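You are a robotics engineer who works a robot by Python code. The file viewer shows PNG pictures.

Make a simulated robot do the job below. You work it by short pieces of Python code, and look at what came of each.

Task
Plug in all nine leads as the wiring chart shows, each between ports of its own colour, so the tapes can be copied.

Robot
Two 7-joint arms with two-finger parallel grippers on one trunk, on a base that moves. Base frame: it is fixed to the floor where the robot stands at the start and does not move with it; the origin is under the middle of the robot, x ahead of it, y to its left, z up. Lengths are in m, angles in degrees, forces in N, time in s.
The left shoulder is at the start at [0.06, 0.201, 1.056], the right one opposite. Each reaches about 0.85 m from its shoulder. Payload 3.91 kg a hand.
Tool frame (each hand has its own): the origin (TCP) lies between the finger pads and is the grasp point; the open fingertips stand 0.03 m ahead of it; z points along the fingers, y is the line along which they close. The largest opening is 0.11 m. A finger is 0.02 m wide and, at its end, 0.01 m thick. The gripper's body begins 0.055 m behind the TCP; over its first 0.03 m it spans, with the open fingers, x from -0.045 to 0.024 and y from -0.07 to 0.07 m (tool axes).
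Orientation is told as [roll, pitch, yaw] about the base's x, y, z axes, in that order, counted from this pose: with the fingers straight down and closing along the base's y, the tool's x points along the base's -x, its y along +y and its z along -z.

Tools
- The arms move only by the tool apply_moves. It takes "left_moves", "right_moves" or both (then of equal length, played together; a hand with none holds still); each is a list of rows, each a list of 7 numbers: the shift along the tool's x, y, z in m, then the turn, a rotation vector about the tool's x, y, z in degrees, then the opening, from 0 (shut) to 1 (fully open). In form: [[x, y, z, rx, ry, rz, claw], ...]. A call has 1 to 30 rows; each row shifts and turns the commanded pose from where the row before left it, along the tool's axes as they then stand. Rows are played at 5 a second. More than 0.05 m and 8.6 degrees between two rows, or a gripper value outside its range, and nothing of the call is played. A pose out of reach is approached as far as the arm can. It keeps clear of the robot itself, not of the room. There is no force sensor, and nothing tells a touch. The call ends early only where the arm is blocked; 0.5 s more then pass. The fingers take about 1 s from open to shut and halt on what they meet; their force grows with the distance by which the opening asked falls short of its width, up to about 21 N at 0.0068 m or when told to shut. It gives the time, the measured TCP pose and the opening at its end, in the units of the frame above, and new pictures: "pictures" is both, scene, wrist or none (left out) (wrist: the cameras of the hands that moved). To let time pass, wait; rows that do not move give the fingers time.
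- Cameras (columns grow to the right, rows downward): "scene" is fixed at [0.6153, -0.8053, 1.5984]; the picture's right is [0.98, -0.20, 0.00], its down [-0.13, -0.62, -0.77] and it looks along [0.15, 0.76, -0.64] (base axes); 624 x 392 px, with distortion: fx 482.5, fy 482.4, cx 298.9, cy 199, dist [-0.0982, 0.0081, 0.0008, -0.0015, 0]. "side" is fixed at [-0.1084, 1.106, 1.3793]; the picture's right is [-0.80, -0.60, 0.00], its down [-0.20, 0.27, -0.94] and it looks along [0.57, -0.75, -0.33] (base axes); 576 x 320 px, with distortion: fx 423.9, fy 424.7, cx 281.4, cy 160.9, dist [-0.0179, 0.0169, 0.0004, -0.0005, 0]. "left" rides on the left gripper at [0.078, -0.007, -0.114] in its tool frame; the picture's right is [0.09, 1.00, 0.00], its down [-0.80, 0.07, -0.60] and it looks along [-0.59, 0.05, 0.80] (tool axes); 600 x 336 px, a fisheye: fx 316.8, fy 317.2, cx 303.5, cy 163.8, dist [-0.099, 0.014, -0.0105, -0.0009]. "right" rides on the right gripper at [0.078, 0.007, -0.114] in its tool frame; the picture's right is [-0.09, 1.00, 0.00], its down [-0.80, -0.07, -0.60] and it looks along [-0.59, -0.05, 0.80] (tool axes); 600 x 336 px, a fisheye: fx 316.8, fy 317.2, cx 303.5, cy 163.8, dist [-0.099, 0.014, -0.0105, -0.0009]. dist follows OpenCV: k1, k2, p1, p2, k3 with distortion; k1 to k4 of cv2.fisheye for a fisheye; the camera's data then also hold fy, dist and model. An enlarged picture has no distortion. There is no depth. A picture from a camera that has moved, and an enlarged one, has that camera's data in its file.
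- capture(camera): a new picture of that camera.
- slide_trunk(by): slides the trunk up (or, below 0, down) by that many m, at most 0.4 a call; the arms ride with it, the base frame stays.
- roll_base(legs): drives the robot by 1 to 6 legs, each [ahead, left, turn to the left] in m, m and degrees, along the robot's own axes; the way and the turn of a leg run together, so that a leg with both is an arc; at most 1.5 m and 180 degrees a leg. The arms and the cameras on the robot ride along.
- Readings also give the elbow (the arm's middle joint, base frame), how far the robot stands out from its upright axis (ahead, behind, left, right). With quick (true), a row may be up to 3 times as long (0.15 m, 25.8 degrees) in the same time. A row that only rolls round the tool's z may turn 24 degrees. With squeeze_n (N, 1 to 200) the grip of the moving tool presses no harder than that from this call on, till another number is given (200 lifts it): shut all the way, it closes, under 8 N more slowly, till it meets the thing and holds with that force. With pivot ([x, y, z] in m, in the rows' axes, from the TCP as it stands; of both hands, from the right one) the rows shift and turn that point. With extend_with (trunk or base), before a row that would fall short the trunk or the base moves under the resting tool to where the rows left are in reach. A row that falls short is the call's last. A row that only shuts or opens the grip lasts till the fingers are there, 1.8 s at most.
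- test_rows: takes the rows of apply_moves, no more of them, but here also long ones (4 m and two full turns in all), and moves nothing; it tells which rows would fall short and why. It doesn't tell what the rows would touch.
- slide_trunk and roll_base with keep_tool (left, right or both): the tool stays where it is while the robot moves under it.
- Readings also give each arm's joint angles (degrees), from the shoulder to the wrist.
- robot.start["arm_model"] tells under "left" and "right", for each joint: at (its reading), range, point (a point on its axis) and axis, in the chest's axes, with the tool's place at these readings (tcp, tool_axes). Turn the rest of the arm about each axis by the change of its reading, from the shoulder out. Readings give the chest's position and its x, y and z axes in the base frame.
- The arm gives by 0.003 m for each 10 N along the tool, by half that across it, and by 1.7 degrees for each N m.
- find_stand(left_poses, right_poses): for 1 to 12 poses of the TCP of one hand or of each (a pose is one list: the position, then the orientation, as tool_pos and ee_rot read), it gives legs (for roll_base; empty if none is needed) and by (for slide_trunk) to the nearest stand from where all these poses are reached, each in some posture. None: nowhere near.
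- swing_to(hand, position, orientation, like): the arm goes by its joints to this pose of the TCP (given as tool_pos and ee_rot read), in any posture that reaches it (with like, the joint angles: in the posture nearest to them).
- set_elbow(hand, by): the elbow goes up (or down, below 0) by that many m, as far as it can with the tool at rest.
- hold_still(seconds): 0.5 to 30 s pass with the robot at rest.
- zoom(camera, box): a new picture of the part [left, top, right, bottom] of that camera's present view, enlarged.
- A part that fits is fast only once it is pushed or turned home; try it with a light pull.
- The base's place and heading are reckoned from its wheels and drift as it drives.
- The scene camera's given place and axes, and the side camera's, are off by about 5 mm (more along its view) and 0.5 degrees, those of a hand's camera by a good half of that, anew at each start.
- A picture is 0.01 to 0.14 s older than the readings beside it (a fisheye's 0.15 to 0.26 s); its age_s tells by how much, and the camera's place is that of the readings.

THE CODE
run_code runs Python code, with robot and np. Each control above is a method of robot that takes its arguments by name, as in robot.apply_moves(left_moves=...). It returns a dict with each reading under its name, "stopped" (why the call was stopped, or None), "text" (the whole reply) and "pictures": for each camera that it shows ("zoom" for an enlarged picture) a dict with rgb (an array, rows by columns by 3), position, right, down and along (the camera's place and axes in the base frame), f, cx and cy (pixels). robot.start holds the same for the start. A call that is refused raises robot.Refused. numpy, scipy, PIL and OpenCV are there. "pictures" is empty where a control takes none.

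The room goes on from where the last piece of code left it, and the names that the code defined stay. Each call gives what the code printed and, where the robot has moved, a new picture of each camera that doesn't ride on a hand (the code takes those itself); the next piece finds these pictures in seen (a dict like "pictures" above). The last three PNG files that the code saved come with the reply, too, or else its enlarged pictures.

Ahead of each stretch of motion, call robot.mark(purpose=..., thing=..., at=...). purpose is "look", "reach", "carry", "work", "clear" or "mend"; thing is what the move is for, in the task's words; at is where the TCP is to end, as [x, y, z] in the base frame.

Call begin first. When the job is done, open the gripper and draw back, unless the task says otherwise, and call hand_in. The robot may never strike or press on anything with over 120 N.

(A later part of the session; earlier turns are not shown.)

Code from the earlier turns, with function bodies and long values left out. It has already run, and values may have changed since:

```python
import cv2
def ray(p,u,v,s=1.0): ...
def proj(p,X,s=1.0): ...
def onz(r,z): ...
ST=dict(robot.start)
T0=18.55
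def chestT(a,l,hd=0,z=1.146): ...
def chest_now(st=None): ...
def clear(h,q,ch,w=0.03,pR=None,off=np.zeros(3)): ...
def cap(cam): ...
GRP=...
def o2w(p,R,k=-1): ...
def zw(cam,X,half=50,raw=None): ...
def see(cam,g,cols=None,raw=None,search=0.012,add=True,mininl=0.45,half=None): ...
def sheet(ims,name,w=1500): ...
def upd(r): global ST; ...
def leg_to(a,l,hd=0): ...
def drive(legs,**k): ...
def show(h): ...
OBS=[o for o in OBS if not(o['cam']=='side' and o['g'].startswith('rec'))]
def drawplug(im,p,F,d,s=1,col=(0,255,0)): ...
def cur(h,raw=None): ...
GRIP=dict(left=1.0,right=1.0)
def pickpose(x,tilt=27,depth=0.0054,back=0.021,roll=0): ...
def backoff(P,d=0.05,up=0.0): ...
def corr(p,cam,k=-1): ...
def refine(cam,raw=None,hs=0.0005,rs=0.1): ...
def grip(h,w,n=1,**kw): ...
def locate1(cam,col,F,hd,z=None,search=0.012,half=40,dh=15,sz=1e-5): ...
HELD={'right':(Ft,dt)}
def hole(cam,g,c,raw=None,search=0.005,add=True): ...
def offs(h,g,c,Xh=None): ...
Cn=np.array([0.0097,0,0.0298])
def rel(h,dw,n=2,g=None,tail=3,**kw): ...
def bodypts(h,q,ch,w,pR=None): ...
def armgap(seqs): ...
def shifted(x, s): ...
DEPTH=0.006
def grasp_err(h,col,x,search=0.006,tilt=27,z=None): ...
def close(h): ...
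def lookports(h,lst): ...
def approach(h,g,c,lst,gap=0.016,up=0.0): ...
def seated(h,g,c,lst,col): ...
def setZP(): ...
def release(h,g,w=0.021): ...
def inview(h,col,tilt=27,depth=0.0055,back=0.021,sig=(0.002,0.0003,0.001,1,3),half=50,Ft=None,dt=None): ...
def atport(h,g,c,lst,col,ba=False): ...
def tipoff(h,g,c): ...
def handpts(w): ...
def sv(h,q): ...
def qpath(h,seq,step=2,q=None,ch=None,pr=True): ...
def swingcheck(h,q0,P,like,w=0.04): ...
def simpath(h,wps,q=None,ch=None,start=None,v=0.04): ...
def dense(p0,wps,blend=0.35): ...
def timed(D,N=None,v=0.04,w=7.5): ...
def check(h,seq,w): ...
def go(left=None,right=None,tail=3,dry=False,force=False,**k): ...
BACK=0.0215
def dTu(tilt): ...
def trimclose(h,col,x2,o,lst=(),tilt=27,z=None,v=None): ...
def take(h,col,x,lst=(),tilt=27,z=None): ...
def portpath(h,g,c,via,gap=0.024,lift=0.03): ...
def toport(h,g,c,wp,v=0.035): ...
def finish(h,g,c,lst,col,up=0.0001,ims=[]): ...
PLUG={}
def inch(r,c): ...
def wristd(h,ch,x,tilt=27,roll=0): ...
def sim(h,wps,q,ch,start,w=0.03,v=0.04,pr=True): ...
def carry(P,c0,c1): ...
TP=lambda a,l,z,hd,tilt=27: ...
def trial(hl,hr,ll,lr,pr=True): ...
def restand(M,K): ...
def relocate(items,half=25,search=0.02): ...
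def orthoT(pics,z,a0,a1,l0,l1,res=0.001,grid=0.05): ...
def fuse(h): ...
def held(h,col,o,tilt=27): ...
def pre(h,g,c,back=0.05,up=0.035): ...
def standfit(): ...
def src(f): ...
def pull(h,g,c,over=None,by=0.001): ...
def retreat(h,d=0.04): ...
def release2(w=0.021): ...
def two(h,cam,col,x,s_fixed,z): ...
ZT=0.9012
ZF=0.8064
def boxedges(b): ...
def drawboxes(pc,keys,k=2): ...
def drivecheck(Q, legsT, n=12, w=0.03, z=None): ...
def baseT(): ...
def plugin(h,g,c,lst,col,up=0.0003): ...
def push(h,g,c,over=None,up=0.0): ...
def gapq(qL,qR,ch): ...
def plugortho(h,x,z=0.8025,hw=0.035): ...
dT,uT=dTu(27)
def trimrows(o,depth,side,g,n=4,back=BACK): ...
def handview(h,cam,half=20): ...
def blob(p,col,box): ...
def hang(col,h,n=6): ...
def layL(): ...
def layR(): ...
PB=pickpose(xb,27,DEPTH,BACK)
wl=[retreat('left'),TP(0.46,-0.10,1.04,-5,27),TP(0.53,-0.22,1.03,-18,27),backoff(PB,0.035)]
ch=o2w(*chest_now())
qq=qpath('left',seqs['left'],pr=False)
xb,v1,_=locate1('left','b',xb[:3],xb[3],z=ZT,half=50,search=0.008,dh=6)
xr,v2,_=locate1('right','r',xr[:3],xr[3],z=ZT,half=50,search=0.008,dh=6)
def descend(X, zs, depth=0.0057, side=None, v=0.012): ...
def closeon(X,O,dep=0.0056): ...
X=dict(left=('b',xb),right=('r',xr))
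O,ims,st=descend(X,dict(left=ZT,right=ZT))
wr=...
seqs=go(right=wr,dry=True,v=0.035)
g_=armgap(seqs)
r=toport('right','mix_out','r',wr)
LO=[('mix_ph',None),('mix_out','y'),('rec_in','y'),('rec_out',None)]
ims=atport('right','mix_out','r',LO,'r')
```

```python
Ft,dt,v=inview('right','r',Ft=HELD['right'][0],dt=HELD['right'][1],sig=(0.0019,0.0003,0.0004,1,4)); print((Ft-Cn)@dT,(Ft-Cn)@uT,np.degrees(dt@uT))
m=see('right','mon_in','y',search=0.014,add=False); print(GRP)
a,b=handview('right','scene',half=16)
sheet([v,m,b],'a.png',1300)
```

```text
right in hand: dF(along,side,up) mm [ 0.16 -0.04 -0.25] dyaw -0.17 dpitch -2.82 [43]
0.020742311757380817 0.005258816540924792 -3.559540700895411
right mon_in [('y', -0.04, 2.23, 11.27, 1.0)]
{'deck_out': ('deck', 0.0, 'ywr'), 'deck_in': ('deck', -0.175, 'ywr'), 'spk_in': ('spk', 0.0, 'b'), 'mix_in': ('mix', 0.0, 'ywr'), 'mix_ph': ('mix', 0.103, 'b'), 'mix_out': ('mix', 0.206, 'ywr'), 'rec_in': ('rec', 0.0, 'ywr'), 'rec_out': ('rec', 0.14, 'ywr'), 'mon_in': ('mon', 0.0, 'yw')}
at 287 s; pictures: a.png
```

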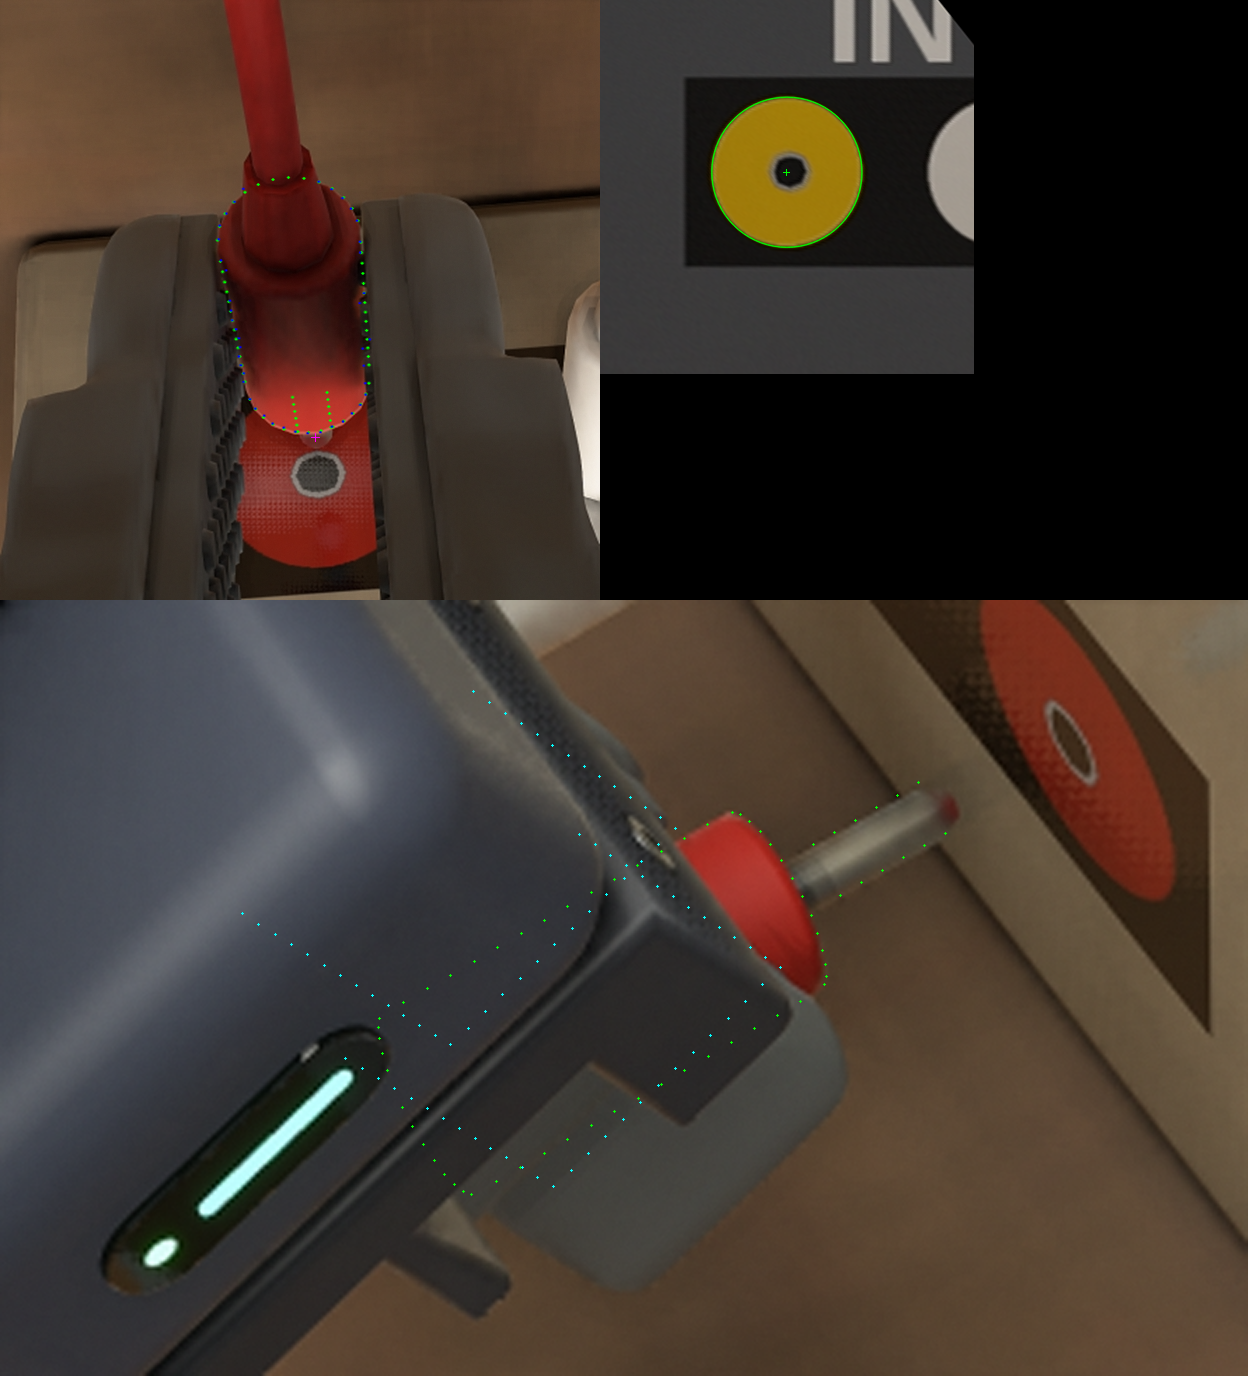

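```python
Ft,dt,v=inview('right','r',Ft=Ft+0.0002*uT,dt=dt,sig=(0.0019,0.0003,0.0002,1,0.8)); HELD['right']=(Ft,dt); print((Ft-Cn)@dT,(Ft-Cn)@uT,np.degrees(dt@uT))
LO=[('mix_ph',None),('mix_out','y'),('rec_in','y')]
ok,ims=plugin('right','mix_out','r',LO,'r',up=0.0003); print(ok)
sheet(ims,'a.png',1700)
```

```text
right in hand: dF(along,side,up) mm [-0.27  0.02 -0.08] dyaw 0.03 dpitch -0.19 [42]
0.020469958134648872 0.00539576935484945 -3.74888772955089
right rows 2 ik 0.0 q [-33, 67, -32, 104, -11, -11, 28] arm 0.077 mix hand 0.033 mix
right err mm [-1.5  0.4  0.6] deg [-0.18 -0.02  0.1 ]
right T [ 0.5216 -0.5142  0.8611] rpy [ -0.2 -30.7  23.4] w 0.0114 q [-33.7, 67.0, -32.3, 104.7, -11.0, -11.4, 27.5] chest z 1.1443 t 287.9
right mix_out r hole off right,up mm -1.08 -1.08 r 2.3 q 0.82
right mix_ph [('b', -0.82, -1.08, 11.07, 1.0)]
right mix_out [('y', -1.0, -1.05, 11.02, 1.0)]
right rec_in [('y', -1.08, -1.19, 11.07, 1.0)]
refine right [ 0.21 -1.16  1.12] [ 0.01 -0.03  0.03] res 0.03
right tip to port: along -3.62 left 0.36 up 0.18 | yaw 0.1 pitch 0.01
right mix_ph [('b', 0.18, 0.4, 11.06, 1.0)]
right mix_out [('y', -0.04, 0.29, 10.99, 1.0)]
right rec_in [('y', -0.58, 0.15, 11.03, 1.0)]
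refine right [-0.31 -0.31 -0.02] [-0.04 -0.01  0.01] res 0.02
right in hand: dF(along,side,up) mm [ 0.32 -0.05 -0.02] dyaw -0.18 dpitch 0.24 [45]
right SEAT 0.06 (home ~ +0.1, short ~ -2) | along 0.47 left -0.19 up -0.22 pitch -0.49
right mix_ph [('b', -1.19, -1.88, 11.15, 1.0)]
right mix_out [('y', -0.95, -1.85, 11.07, 1.0)]
right rec_in [('y', -0.42, -1.85, 11.08, 1.0)]
refine right [ 0.54 -0.49  1.55] [ 0.01 -0.04 -0.05] res 0.01
right in hand: dF(along,side,up) mm [ 0.3  -0.03 -0.01] dyaw -0.15 dpitch 0.23 [44]
right SEAT -0.13 (home ~ +0.1, short ~ -2) | along 0.44 left -0.2 up -0.3 pitch 0.01
True
at 291 s; pictures: scene, side, a.png
```

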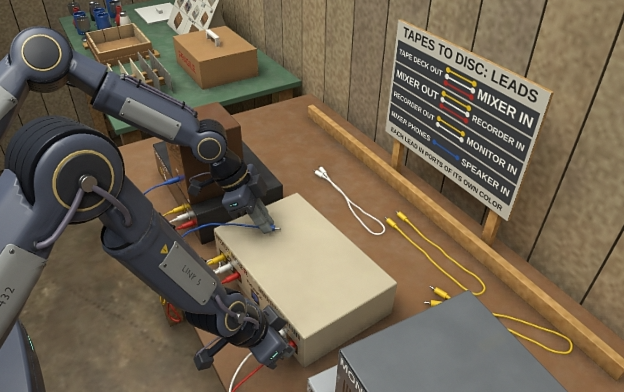

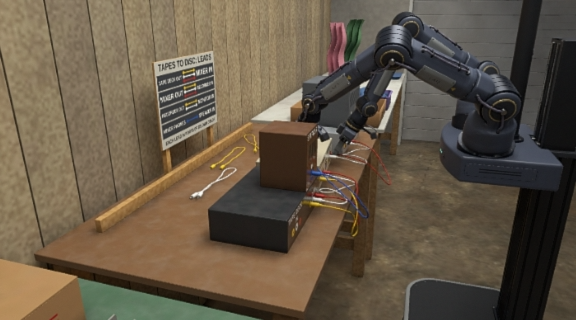

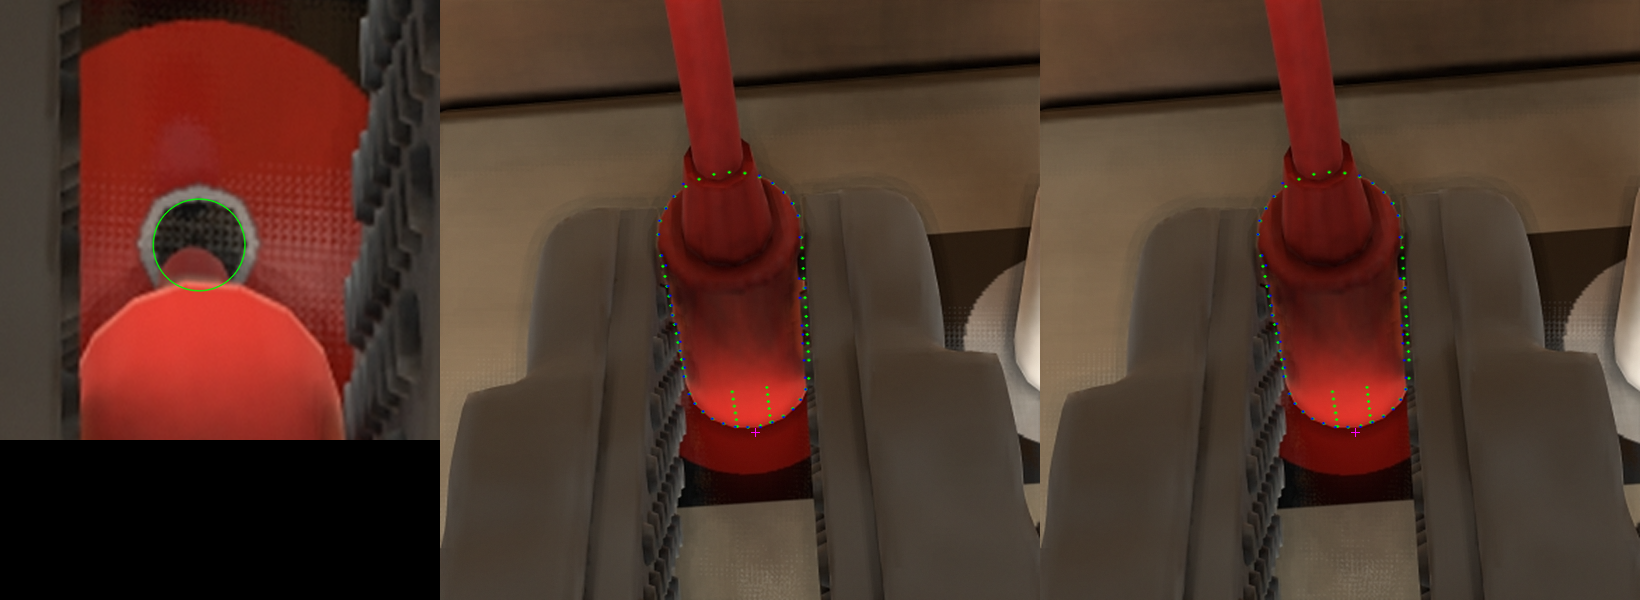

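```python
see('right','mon_in','y',search=0.012)
wr=[retreat('right'),TP(0.485,-0.56,1.0,12,28),TP(0.52,-0.60,1.12,45,27)]
wl=portpath('left','mix_ph','b',[TP(0.55,-0.28,0.985,-20,27),TP(0.45,-0.34,0.965,0,27),pre('left','mix_ph','b')],lift=0.035)
seqs=go(left=wl,right=wr,gr=0.026,dry=True,v=0.035); armgap(seqs); q1=qpath('right',seqs['right'],3); q2=qpath('left',seqs['left'],3)
drivecheck(dict(right=q1),[baseT(),(0.33,-0.39,0)])
```

```text
right mon_in [('y', 0.14, 2.16, 11.25, 0.63)]
left rows 13 ik 0.0001 q [-46, 72, -35, 100, -24, 0, 59] arm 0.06 spk hand 0.034 mix
right rows 13 ik 0.0001 q [12, 23, 17, 95, -12, 44, -38] arm 0.071 mix hand 0.021 mix
every row is in reach
arm gap 0.129
0 [-32, 66, -31, 102, -12, -8, 27] 0.0 sv 0.073
3 [-33, 51, -31, 111, -17, -3, 23] 0.0 sv 0.065
6 [-24, 33, -21, 114, -25, 10, 14] 0.0001 sv 0.049
9 [2, 24, 7, 105, -19, 29, -18] 0.0 sv 0.06
12 [12, 23, 17, 95, -12, 44, -38] 0.0 sv 0.082
0 [12, 58, 18, 75, -33, 31, -20] 0.0 sv 0.072
3 [-1, 44, 4, 95, -35, 20, 6] 0.0001 sv 0.057
6 [-39, 45, -30, 114, -35, 5, 43] 0.0 sv 0.051
9 [-54, 64, -38, 112, -23, -1, 60] 0.0 sv 0.071
12 [-46, 72, -35, 100, -24, 0, 59] 0.0 sv 0.069
{'rightarm': (0.105, 'mon'), 'righthand': (0.062, 'mon')}
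at 291 s; pictures: scene, side, 1955_zoom.png
```

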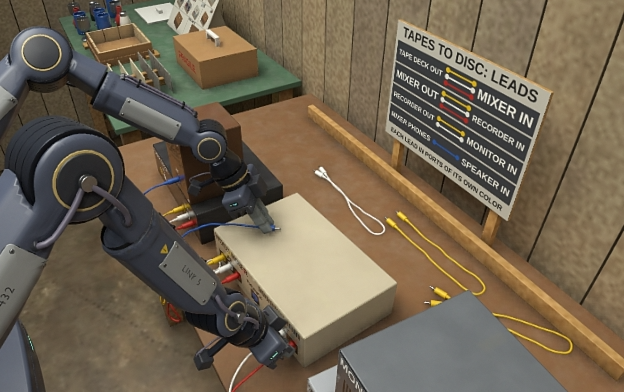

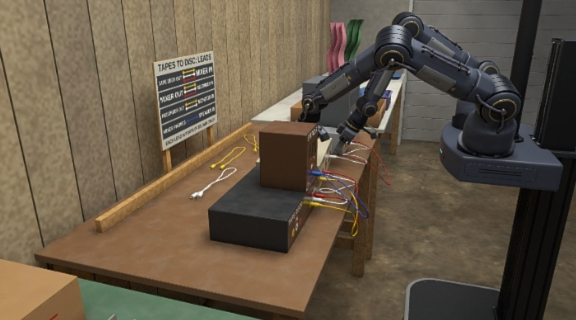

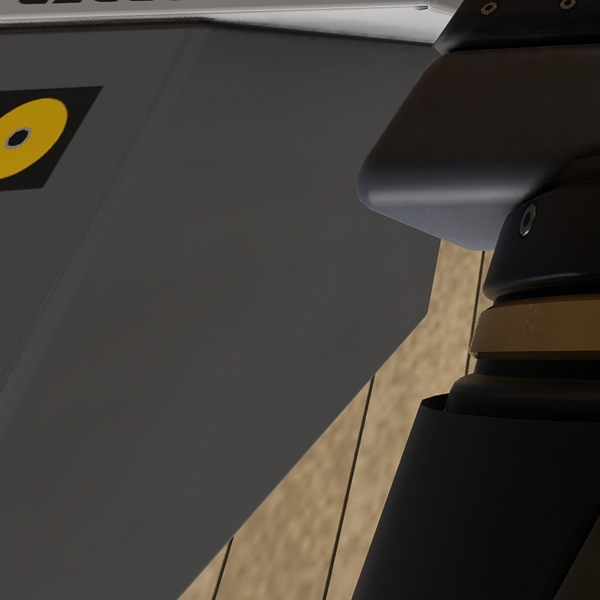

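```python
assert OBS[-1]['g']=='mon_in'; OBS.pop()
release('right','mix_out')
robot.mark(purpose='carry',thing='blue lead to the mixer PHONES',at=wl[-1][0].round(3).tolist())
r=go(left=wl,right=wr,gr=0.026,v=0.035,tail=4); print(r['stopped'])
LP=[('mix_out','y'),('rec_in','y'),('deck_in',None)]
def atport(h,g,c,lst,col):
    Xh,q,hv=hole(h,g,c); lookports(h,lst); refine(h,hs=0.0008)
    Ft,dt,v2=inview(h,col,Ft=HELD[h][0],dt=HELD[h][1],sig=(0.002,0.0003,0.00025,1,2.0)); HELD[h]=(Ft,dt); print('held back,depth,pitch',round((Ft-Cn)@dT*1e3,1),round((Ft-Cn)@uT*1e3,1),round(np.degrees(dt@uT),1))
    offs(h,g,c); raw=cap(h); return [cv2.resize(raw['rgb'],None,fx=1.5,fy=1.5),v2,hv]
ims=atport('left','mix_ph','b',LP,'b'); sheet(ims,'a.png',1950)
```

```text
right width 0.0212
left rows 13 ik 0.0001 q [-45, 72, -34, 100, -24, 0, 59] arm 0.061 spk hand 0.034 mix
right rows 13 ik 0.0001 q [11, 24, 17, 95, -12, 44, -38] arm 0.072 mix hand 0.021 mix
left err mm [0.6 2.1 0.5] deg [-0.05 -0.1  -0.27]
left T [ 0.5075 -0.3786  0.8627] rpy [ -0.1 -27.3  22.2] w 0.0111 q [-44.9, 71.3, -34.3, 100.2, -17.9, -0.2, 52.3] chest z 1.1447 t 295.7
right err mm [-1.7  2.2 -0. ] deg [-0.14  0.17 -0.3 ]
right T [ 0.5191 -0.5974  1.12  ] rpy [  0.1 -26.8  63.2] w 0.0254 q [7.9, 23.2, 13.0, 95.4, -9.8, 43.4, -38.2] chest z 1.1447 t 295.7
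None
left mix_ph b hole off right,up mm -2.28 2.05 r 2.22 q 1.0
left mix_out [('y', -3.3, 2.16, 10.88, 1.0)]
left rec_in [('y', -5.78, 2.2, 10.93, 1.0)]
left deck_in []
refine left [-1.   -2.87 -0.7 ] [ 0.01  0.07 -0.06] res 0.05
left in hand: dF(along,side,up) mm [-0.8  -0.05 -0.08] dyaw -0.15 dpitch -1.6 [28]
held back,depth,pitch 19.9 5.0 -1.8
left tip to port: along -10.46 left -0.93 up 0.68 | yaw -0.42 pitch -1.53
at 296 s; pictures: scene, side, a.png
```

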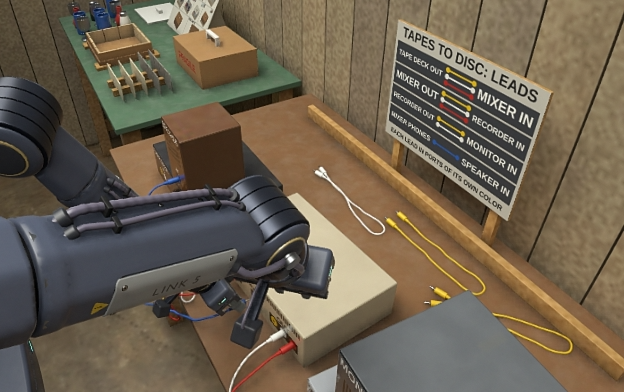

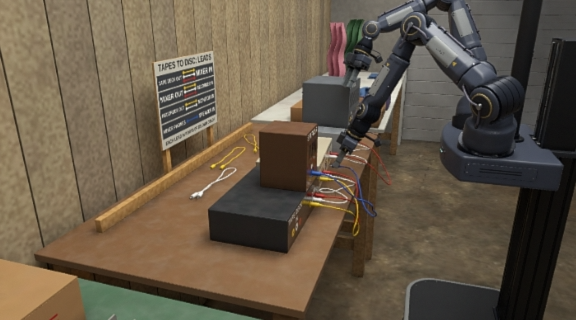

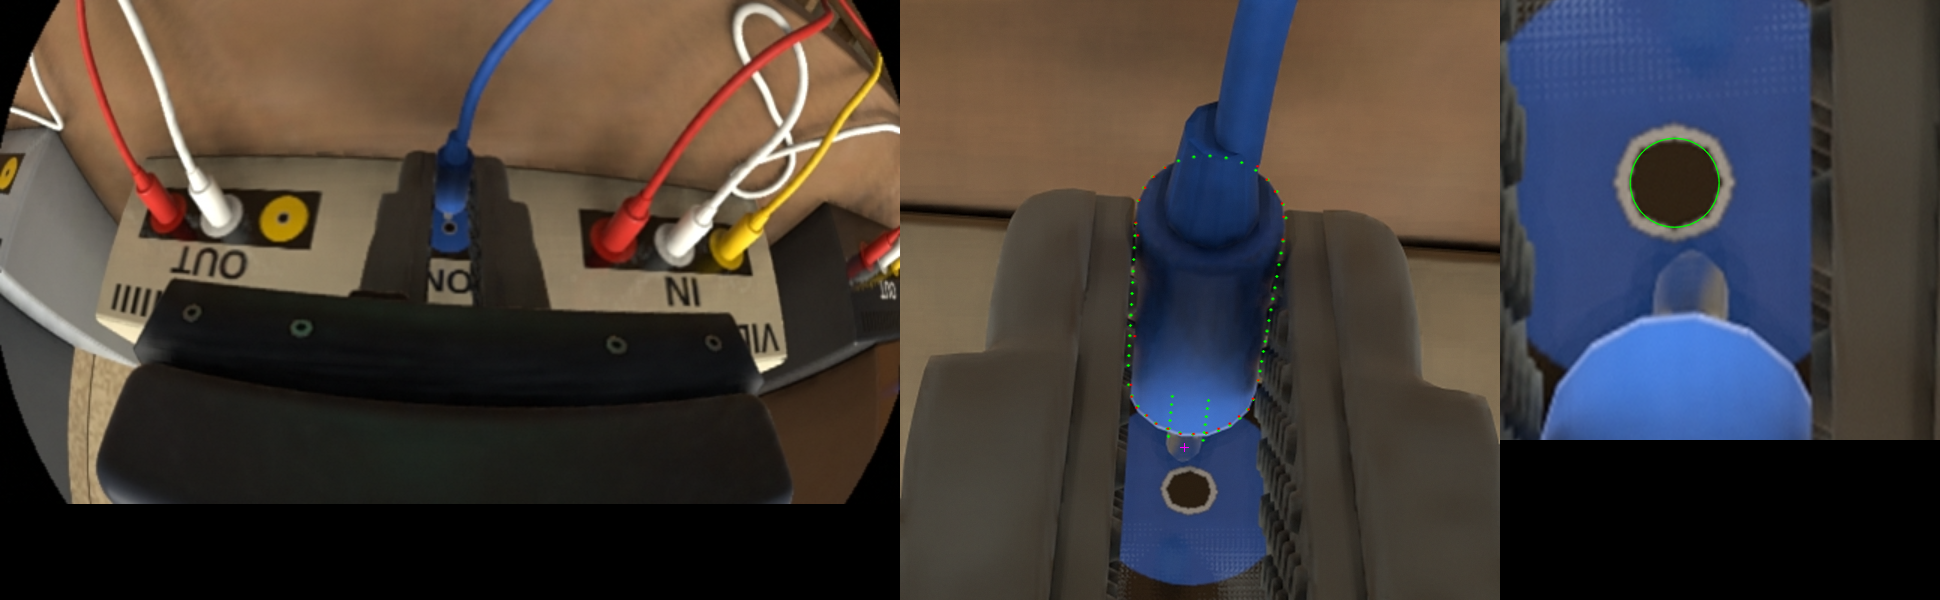

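```python
def sethand(h,back,depth,pitch,side=0.,yaw=0.):
    p_,y_=np.radians(pitch),np.radians(yaw); dt=np.cos(p_)*dT+np.sin(p_)*uT+np.array([0,y_,0]); HELD[h]=(Cn+back*dT+depth*uT+np.array([0,side,0]),dt/np.linalg.norm(dt))
def overlay(h,half=35):
    p,R=cur(h); Ft,dt=HELD[h]; F=p+R@Ft; d=R@dt; V=corr(zw(h,F-0.008*d,half),h); im=V['rgb'].copy(); drawplug(im,V,F,d)
    # outline of the pin's round end
    c=F+(0.014-0.00175)*d; w=c-V['position']; w/=np.linalg.norm(w); e1=np.cross(w,d); e1/=np.linalg.norm(e1); e2=np.cross(e1,w)
    for t in np.linspace(0,np.pi,13):
        u,v=proj(V,c+0.00175*(np.cos(t)*e1+np.sin(t)*e2))[0]; cv2.circle(im,(int(u*16),int(v*16)),14,(255,255,0),-1,cv2.LINE_AA,4)
    return im
sethand('left',0.0205,0.0051,-0.2,side=HELD['left'][0][1],yaw=0.3); offs('left','mix_ph','b')
sheet([overlay('left')],'a.png',1300)
```

```text
left tip to port: along -9.89 left -0.98 up 1.21 | yaw -0.6 pitch 0.09
at 296 s; pictures: a.png
```

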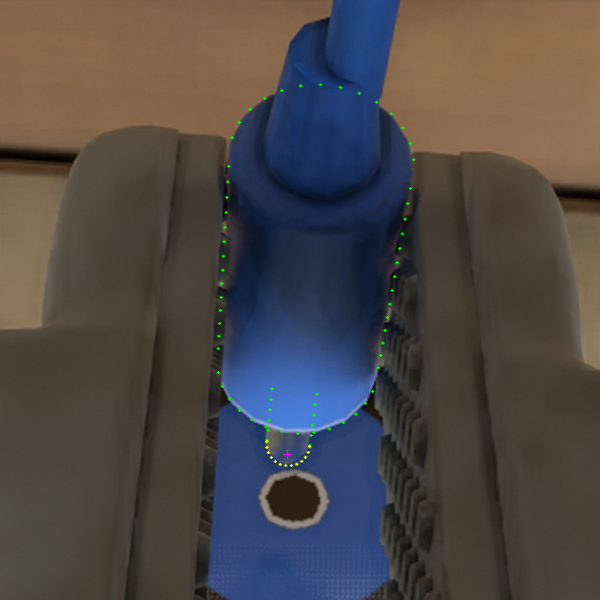

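```python
LP=[('mix_out','y'),('rec_in','y')]
ok,ims=plugin('left','mix_ph','b',LP,'b',up=0.0003); print(ok)
sheet(ims+[overlay('left')],'a.png',1700)
```

```text
left rows 2 ik 0.0 q [-44, 72, -34, 99, -18, 1, 52] arm 0.073 mix hand 0.031 mix
left err mm [ 0.1  0.4 -0.8] deg [-0.08 -0.03 -0.1 ]
left T [ 0.514  -0.3795  0.8617] rpy [ -0.1 -27.2  22.7] w 0.0111 q [-44.1, 71.8, -34.0, 98.6, -17.9, 0.8, 52.2] chest z 1.1447 t 296.8
left mix_ph b hole off right,up mm -0.88 1.02 r 2.25 q 0.9
left mix_out [('y', -1.2, 1.01, 10.99, 1.0)]
left rec_in [('y', -1.34, 0.72, 11.08, 1.0)]
refine left [-0.07 -1.18 -0.57] [-0.03  0.03  0.05] res 0.04
left tip to port: along -2.38 left 0.56 up -0.59 | yaw -0.08 pitch 0.04
left mix_out [('y', -1.0, 2.36, 10.92, 1.0)]
left rec_in [('y', -2.38, 2.5, 11.35, 0.3)]
refine left [-0.81 -0.81 -1.47] [-0.01  0.05 -0.02] res 0.01
left in hand: dF(along,side,up) mm [ 0.06 -0.03 -0.06] dyaw 0.06 dpitch -0.17 [29]
left SEAT 0.06 (home ~ +0.1, short ~ -2) | along 0.24 left 0.02 up -0.12 pitch -0.58
left mix_out [('y', 0.19, -0.87, 11.03, 1.0)]
left rec_in [('y', 0.64, -0.62, 11.22, 0.32)]
refine left [0.32 0.15 0.56] [ 0.   -0.02  0.  ] res 0.0
left in hand: dF(along,side,up) mm [ 0.08  0.03 -0.07] dyaw 0.2 dpitch -0.15 [30]
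left SEAT -0.17 (home ~ +0.1, short ~ -2) | along 0.17 left 0.12 up -0.22 pitch -0.24
True
at 300 s; pictures: scene, side, a.png
```

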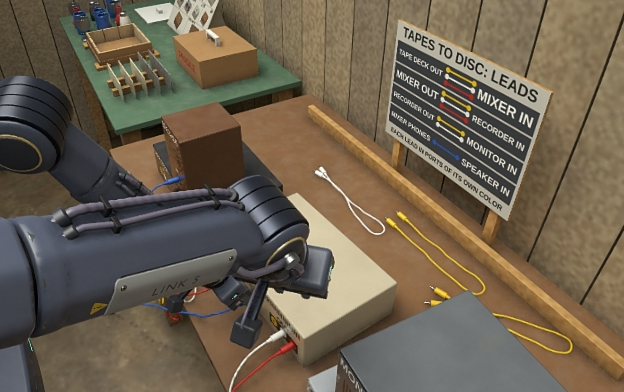

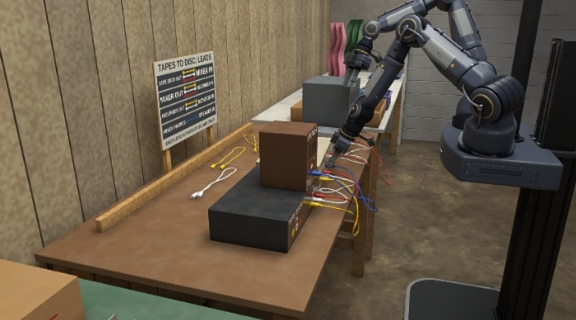

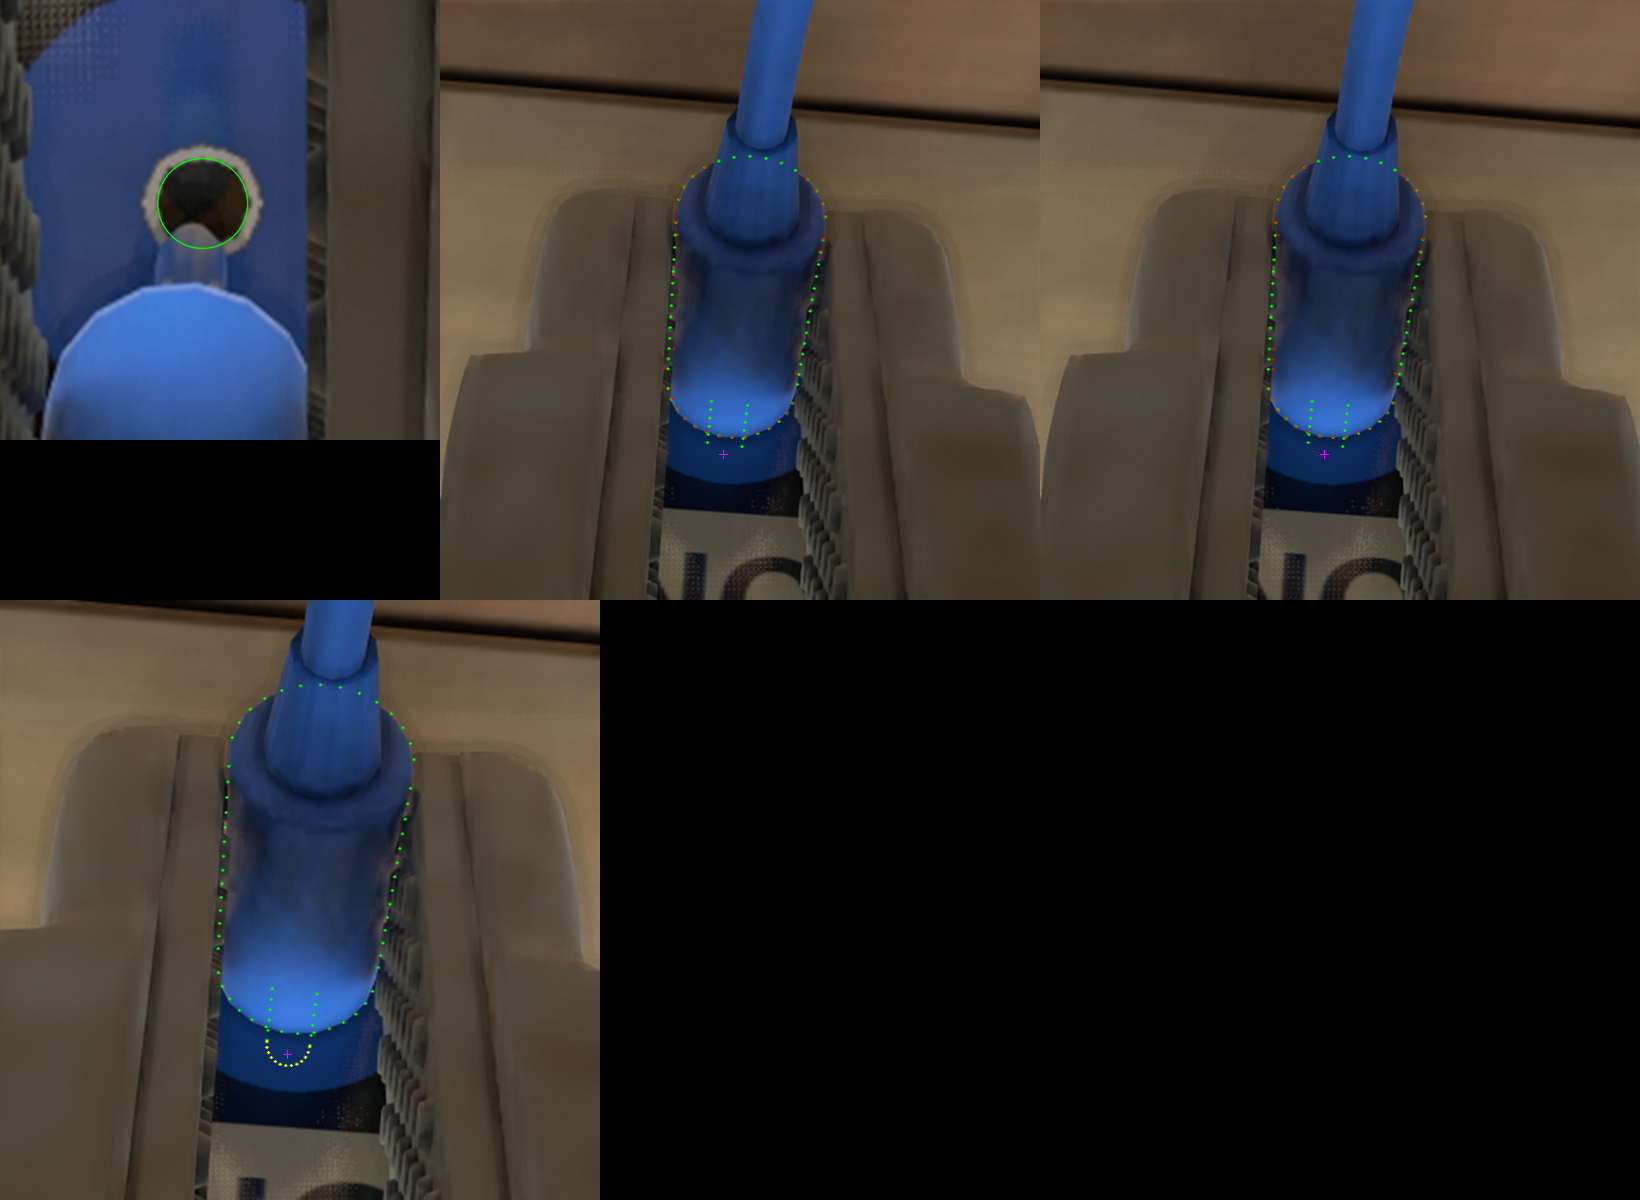

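```python
cs=corr(cap('scene'),'scene'); ims=[]
for k,(c,uv,hd) in dict(Y2n=('y',(387,219),92),Y2f=('y',(399,213),92),Y3f=('y',(432,289),80),Y3n=('y',(426,302),110),W3f=('w',(320,168),82),W3n=('w',(317,172),103)).items():
    x,v,_=locate1('scene',c,onz(ray(cs,*uv),ZF) if c=='y' else PLUG[k][:3],T0+hd,z=ZF,half=22,search=0.012 if c=='y' else 0.004,dh=24 if c=='y' else 3); PLUG[k]=x; ims.append(cv2.resize(v,None,fx=0.7,fy=0.7))
sheet(ims,'a.png',1400)
FAR=(0.328,-0.39,0)
wl=[retreat('left'),TP(0.47,-0.33,1.0,12,27),TP(0.50,-0.22,1.13,40,27),TP(0.53,-0.18,1.17,60,27)]
seqs=go(left=wl,gl=0.022,dry=True,v=0.04); armgap(seqs); qL=qpath('left',seqs['left'],3); qR=np.array(ST['right_joint angles'])
drivecheck(dict(right=qR,left=qL),[baseT(),FAR])
c0=chestT(*baseT(),1.1447); c1=chestT(*FAR,1.1447); SR=carry(cur('right'),c0,c1); SL=carry(wl[-1],c0,c1)
PR=pickpose(PLUG['Y2n'],27,DEPTH,BACK); qR1,_=sim('right',[backoff(PR,0.06,0.06),backoff(PR,0.035),PR],qR,c1,SR); print(gapq(qL,qR1,c1))
liftR=[(PR[0]+[0,0,0.04],PR[1]),TP(0.96,-0.42,1.03,70,32),TP(0.98,-0.46,1.27,30,52),TP(1.02,-0.44,1.55,0,88)]
qR2,_=sim('right',liftR,qR1,c1,PR); print(gapq(qL,qR2,c1))
for k in('W3n','W3f'):
    P=pickpose(PLUG[k],27,DEPTH,BACK); sim('left',[backoff(P,0.06,0.1),backoff(P,0.035),P],qL,c1,SL)
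for k in('Y3n','Y3f'):
    P=pickpose(PLUG[k],27,DEPTH,BACK); sim('right',[backoff(P,0.06,0.1),backoff(P,0.035),P],qR,c1,SR)
```

```text
scene y front T [ 0.9529 -0.3048  0.8064] head 91.7 [51]
scene y front T [ 0.9913 -0.3002  0.8064] head 91.2 [52]
scene y front T [ 0.9023 -0.5319  0.8064] head 107.2 [49]
scene y front T [ 0.8701 -0.554   0.8064] head 139.2 [27]
scene w front T [ 0.9261 -0.0374  0.8064] head 82.3 [39]
scene w front T [ 0.9063 -0.0455  0.8064] head 102.9 [39]
left rows 13 ik 0.0 q [-49, 41, -58, 82, -11, 59, 65] arm 0.072 mix hand 0.02 mix
every row is in reach
arm gap 0.139
0 [-43, 70, -33, 97, -18, 4, 51] 0.0 sv 0.074
3 [-50, 53, -38, 109, -19, 10, 51] 0.0 sv 0.075
6 [-55, 40, -47, 108, -18, 27, 53] 0.0 sv 0.081
9 [-54, 36, -55, 95, -15, 47, 59] 0.0 sv 0.088
12 [-49, 41, -58, 82, -11, 59, 65] 0.0 sv 0.088
{'rightarm': (0.107, 'mon'), 'righthand': (0.066, 'mon'), 'leftarm': (0.116, 'spk'), 'lefthand': (0.115, 'spk')}
right q [-3, 89, 22, 41, -19, 52, -75] err 0.0 minsv 0.058 endsv 0.058 dq 3.8 N 13 arm 0.057 mon hand 0.026 table
0.207
right q [-45, 41, -31, 39, -39, 31, 37] err 0.0 minsv 0.046 endsv 0.046 dq 4.3 N 21 arm 0.057 mon hand 0.033 table
0.146
left q [-16, 84, -53, 60, 9, 51, 100] err 0.0 minsv 0.077 endsv 0.077 dq 2.6 N 12 arm 0.084 chart hand 0.026 table
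left q [-16, 81, -50, 67, 3, 37, 84] err 0.0 minsv 0.084 endsv 0.084 dq 2.3 N 11 arm 0.089 spk hand 0.026 table
right q [18, 79, 24, 50, -29, 76, -132] err 0.0 minsv 0.066 endsv 0.068 dq 4.3 N 19 arm -0.006 mon hand 0.026 table
right q [20, 75, 22, 58, -20, 59, -106] err 0.0 minsv 0.075 endsv 0.075 dq 4.2 N 15 arm -0.0 mon hand 0.026 table
at 300 s; pictures: scene, side, a.png
```

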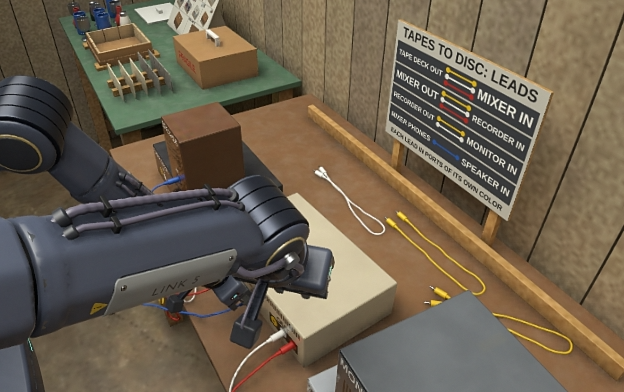

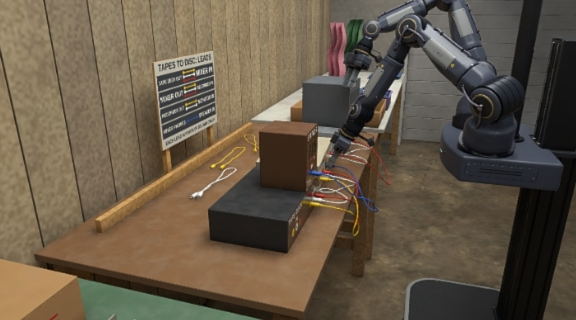

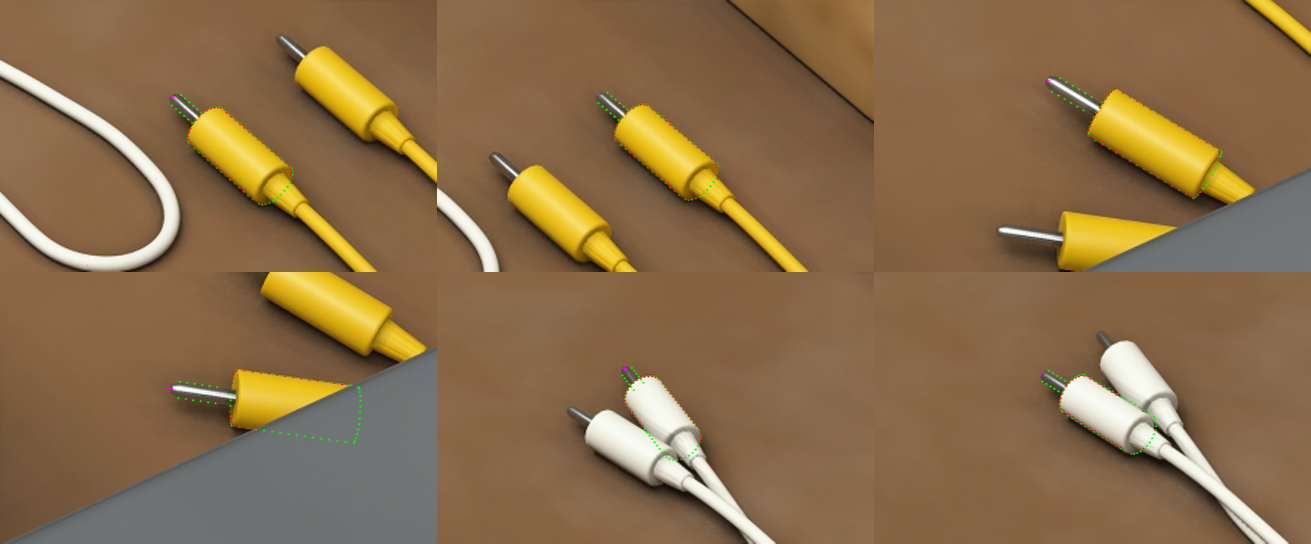

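```python
release('left','mix_ph')
robot.mark(purpose='clear',thing='plug in the mixer PHONES',at=wl[-1][0].round(3).tolist())
r=go(left=wl,gl=0.021,v=0.04,tail=0); print(r['stopped'])
robot.mark(purpose='reach',thing='yellow lead at the back',at=backoff(PR,0.035)[0].round(3).tolist())
r=drive([leg_to(0.325,-0.39,0)]); print(r['stopped'])
upd(robot.hold_still(seconds=0.5)); show('left');show('right')
sheet([cap('left')['rgb'],cap('right')['rgb']],'a.png',1200)
```

```text
left width 0.0213
left rows 13 ik 0.0 q [-50, 41, -58, 82, -11, 59, 65] arm 0.072 mix hand 0.021 mix
left err mm [-1.  -1.1  0.8] deg [-0.27 -0.31  0.18]
left T [ 0.5287 -0.1807  1.1708] rpy [ -0.4 -26.8  78.9] w 0.0213 q [-49.0, 39.1, -55.8, 82.9, -13.6, 59.5, 66.9] chest z 1.1453 t 303.7
None
base [ 0.3134 -0.3894  0.    ] -0.14 t 306.3
None
left T [ 0.8644 -0.154   1.1718] rpy [ -0.4 -26.9  78.2] w 0.0213 q [-49.0, 39.1, -55.8, 83.0, -13.7, 59.4, 66.9] chest z 1.1456 t 306.8
right T [ 0.8508 -0.5709  1.1191] rpy [  0.2 -26.8  62.6] w 0.0254 q [7.9, 23.2, 13.0, 95.4, -9.9, 43.3, -38.2] chest z 1.1456 t 306.8
at 307 s; pictures: scene, side, a.png
```

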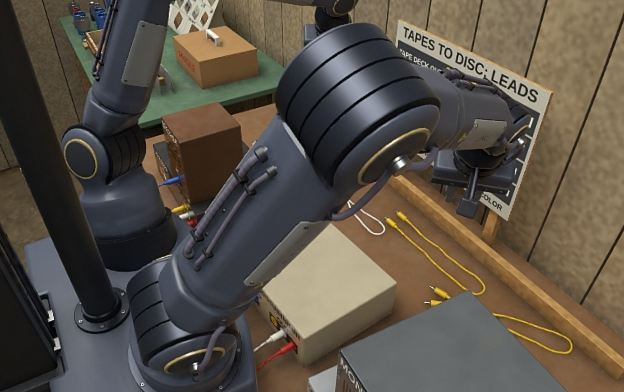

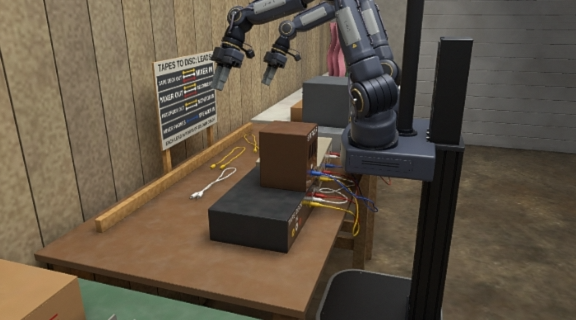

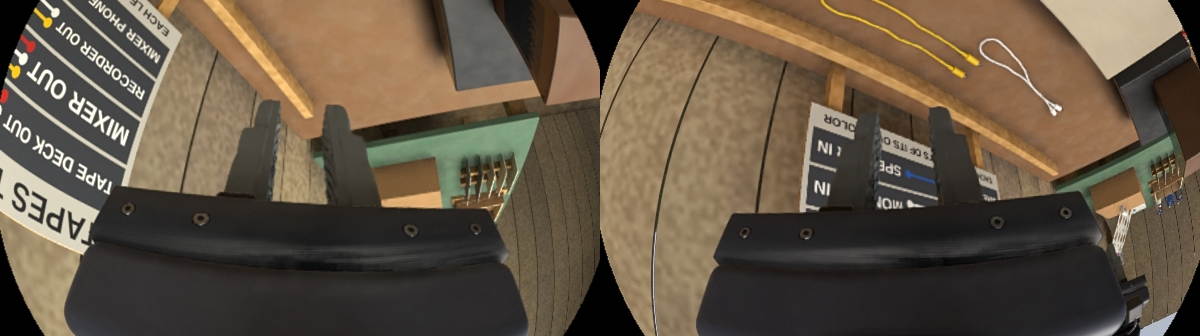

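```python
fuse('right')
ims=relocate([('right','Y2n'),('right','Y2f')],half=18,search=0.012)
PR=pickpose(PLUG['Y2n'],27,DEPTH,BACK); wr=[backoff(PR,0.07,0.06),backoff(PR,0.035)]
seqs=go(right=wr,gr=0.028,dry=True); armgap(seqs); q=qpath('right',seqs['right'],3); sim('right',[PR],q,o2w(*chest_now()),wr[-1])
sheet(ims,'a.png',1800)
```

```text
fuse right [ 0.35  0.21 -0.37] [-0.    0.09  0.02]
right y front T [ 0.9527 -0.304   0.8071] head 91.6 [51]
right y front T [ 0.9912 -0.2992  0.8071] head 90.9 [50]
stand [-0.0007 -0.0026 -0.0055] res mm [-0. -0.  0.  0.]
base [ 0.3134 -0.39    0.    ] -0.17
right rows 12 ik 0.0 q [-3, 86, 23, 41, -19, 55, -75] arm 0.056 mon hand 0.058 table
every row is in reach
arm gap 0.18
0 [8, 26, 14, 94, -10, 43, -39] 0.0 sv 0.083
3 [5, 42, 18, 84, -13, 44, -50] 0.0 sv 0.093
6 [1, 63, 22, 63, -17, 52, -64] 0.0 sv 0.079
9 [-3, 80, 23, 45, -19, 57, -74] 0.0 sv 0.062
11 [-3, 86, 23, 41, -19, 55, -75] 0.0 sv 0.058
right q [-4, 91, 22, 36, -19, 54, -76] err 0.0 minsv 0.052 endsv 0.052 dq 1.9 N 2 arm 0.056 mon hand 0.026 table
at 307 s; pictures: scene, side, a.png
```

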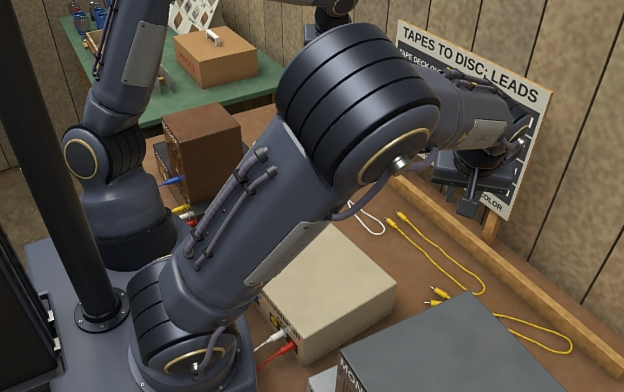

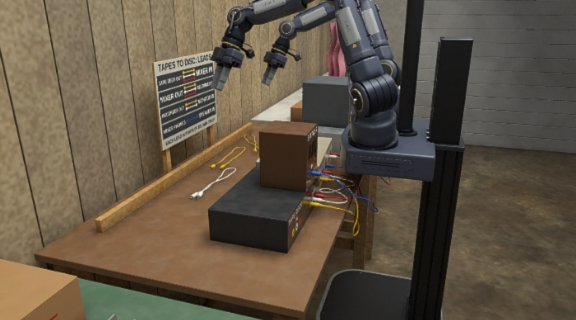

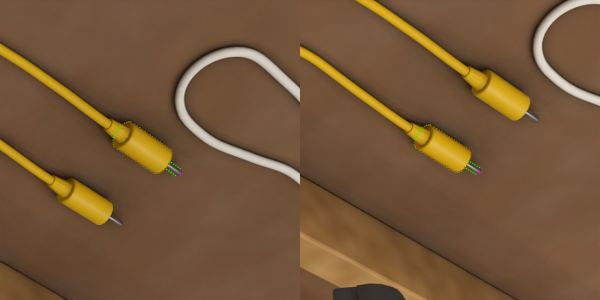

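```python
r=go(right=wr,gr=0.022,tail=4); print(r['stopped']); fuse('right')
xy,v1,_=locate1('right','y',PLUG['Y2n'][:3],PLUG['Y2n'][3],z=ZF,half=55,search=0.006,dh=6)
sheet([v1,plugortho('right',xy)],'a.png',1300)
```

```text
right rows 12 ik 0.0 q [-3, 86, 23, 41, -19, 55, -75] arm 0.056 mon hand 0.058 table
right err mm [0.4 0.8 0.4] deg [-0.22  0.01 -0.11]
right T [ 0.9548 -0.3464  0.8629] rpy [  0.1 -26.8 110.1] w 0.022 q [-3.3, 85.3, 22.0, 41.7, -18.6, 54.7, -75.4] chest z 1.1456 t 310.6
None
fuse right [-0.25 -0.23  0.52] [-0.09  0.1   0.01]
right y front T [ 0.9535 -0.3036  0.8064] head 92.0 [51]
at 311 s; pictures: scene, side, a.png
```

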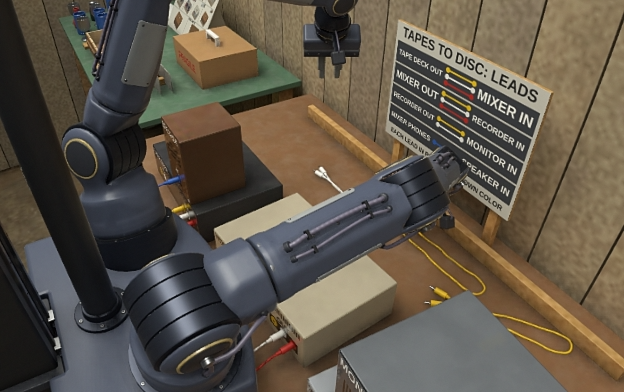

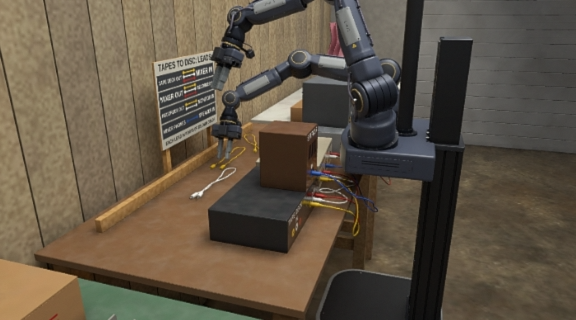

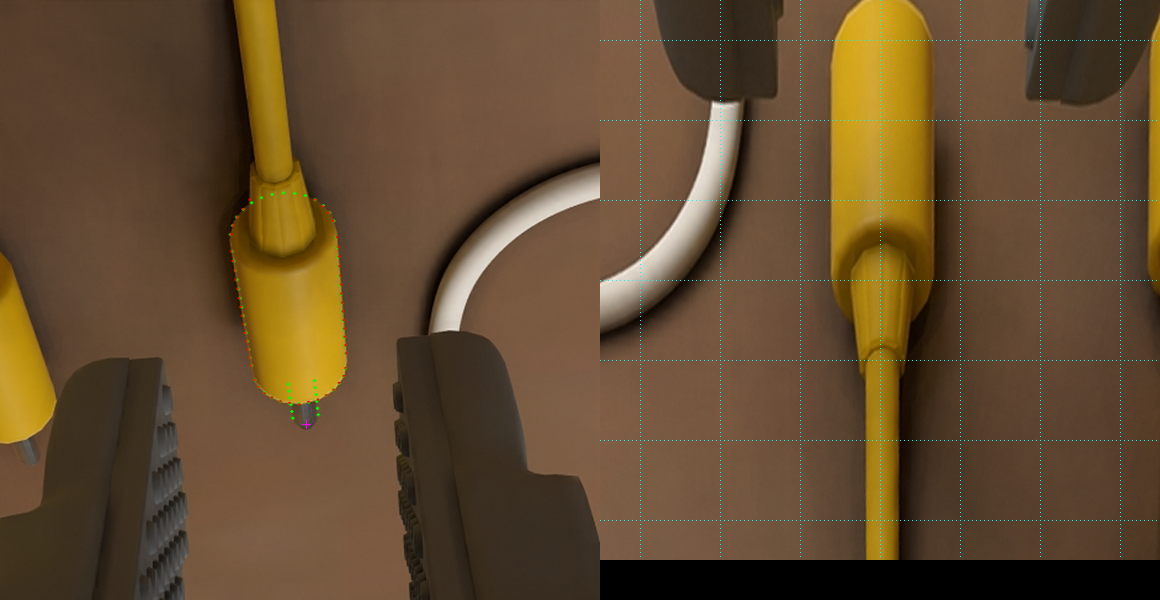

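```python
X=dict(right=('y',xy))
O,ims,st=descend(X,dict(right=ZF),side=dict(right=-0.001))
if not st and all(abs(o[1])<0.0042 for o in O.values()): ims+=closeon(X,O)
sheet(ims,'a.png',1300)
```

```text
right rows 5 ik 0.0001 q [-5, 91, 22, 36, -19, 55, -77] arm 0.057 mon hand 0.027 table
right err mm [-0.9 -2.3  1. ] deg [-0.19 -0.07 -0.05]
right T [ 0.9538 -0.3318  0.8327] rpy [  0.  -26.8 110.5] w 0.0224 q [-4.4, 90.6, 21.9, 36.7, -18.6, 54.5, -76.6] chest z 1.1456 t 312.3
fuse right [-0.99  0.12  0.72] [-0.04 -0.07 -0.07]
right y front T [ 0.9532 -0.3029  0.8064] head 91.9 [53]
right back,side,depth mm [24.52  0.29  5.32]
right width 0.0109 trim [-2.7  0.   1.4]
right in hand: dF(along,side,up) mm [-0.29 -0.01  0.07] dyaw 0.06 dpitch 0.32 [36]
held back,depth 21.2 5.4
at 314 s; pictures: scene, side, a.png
```

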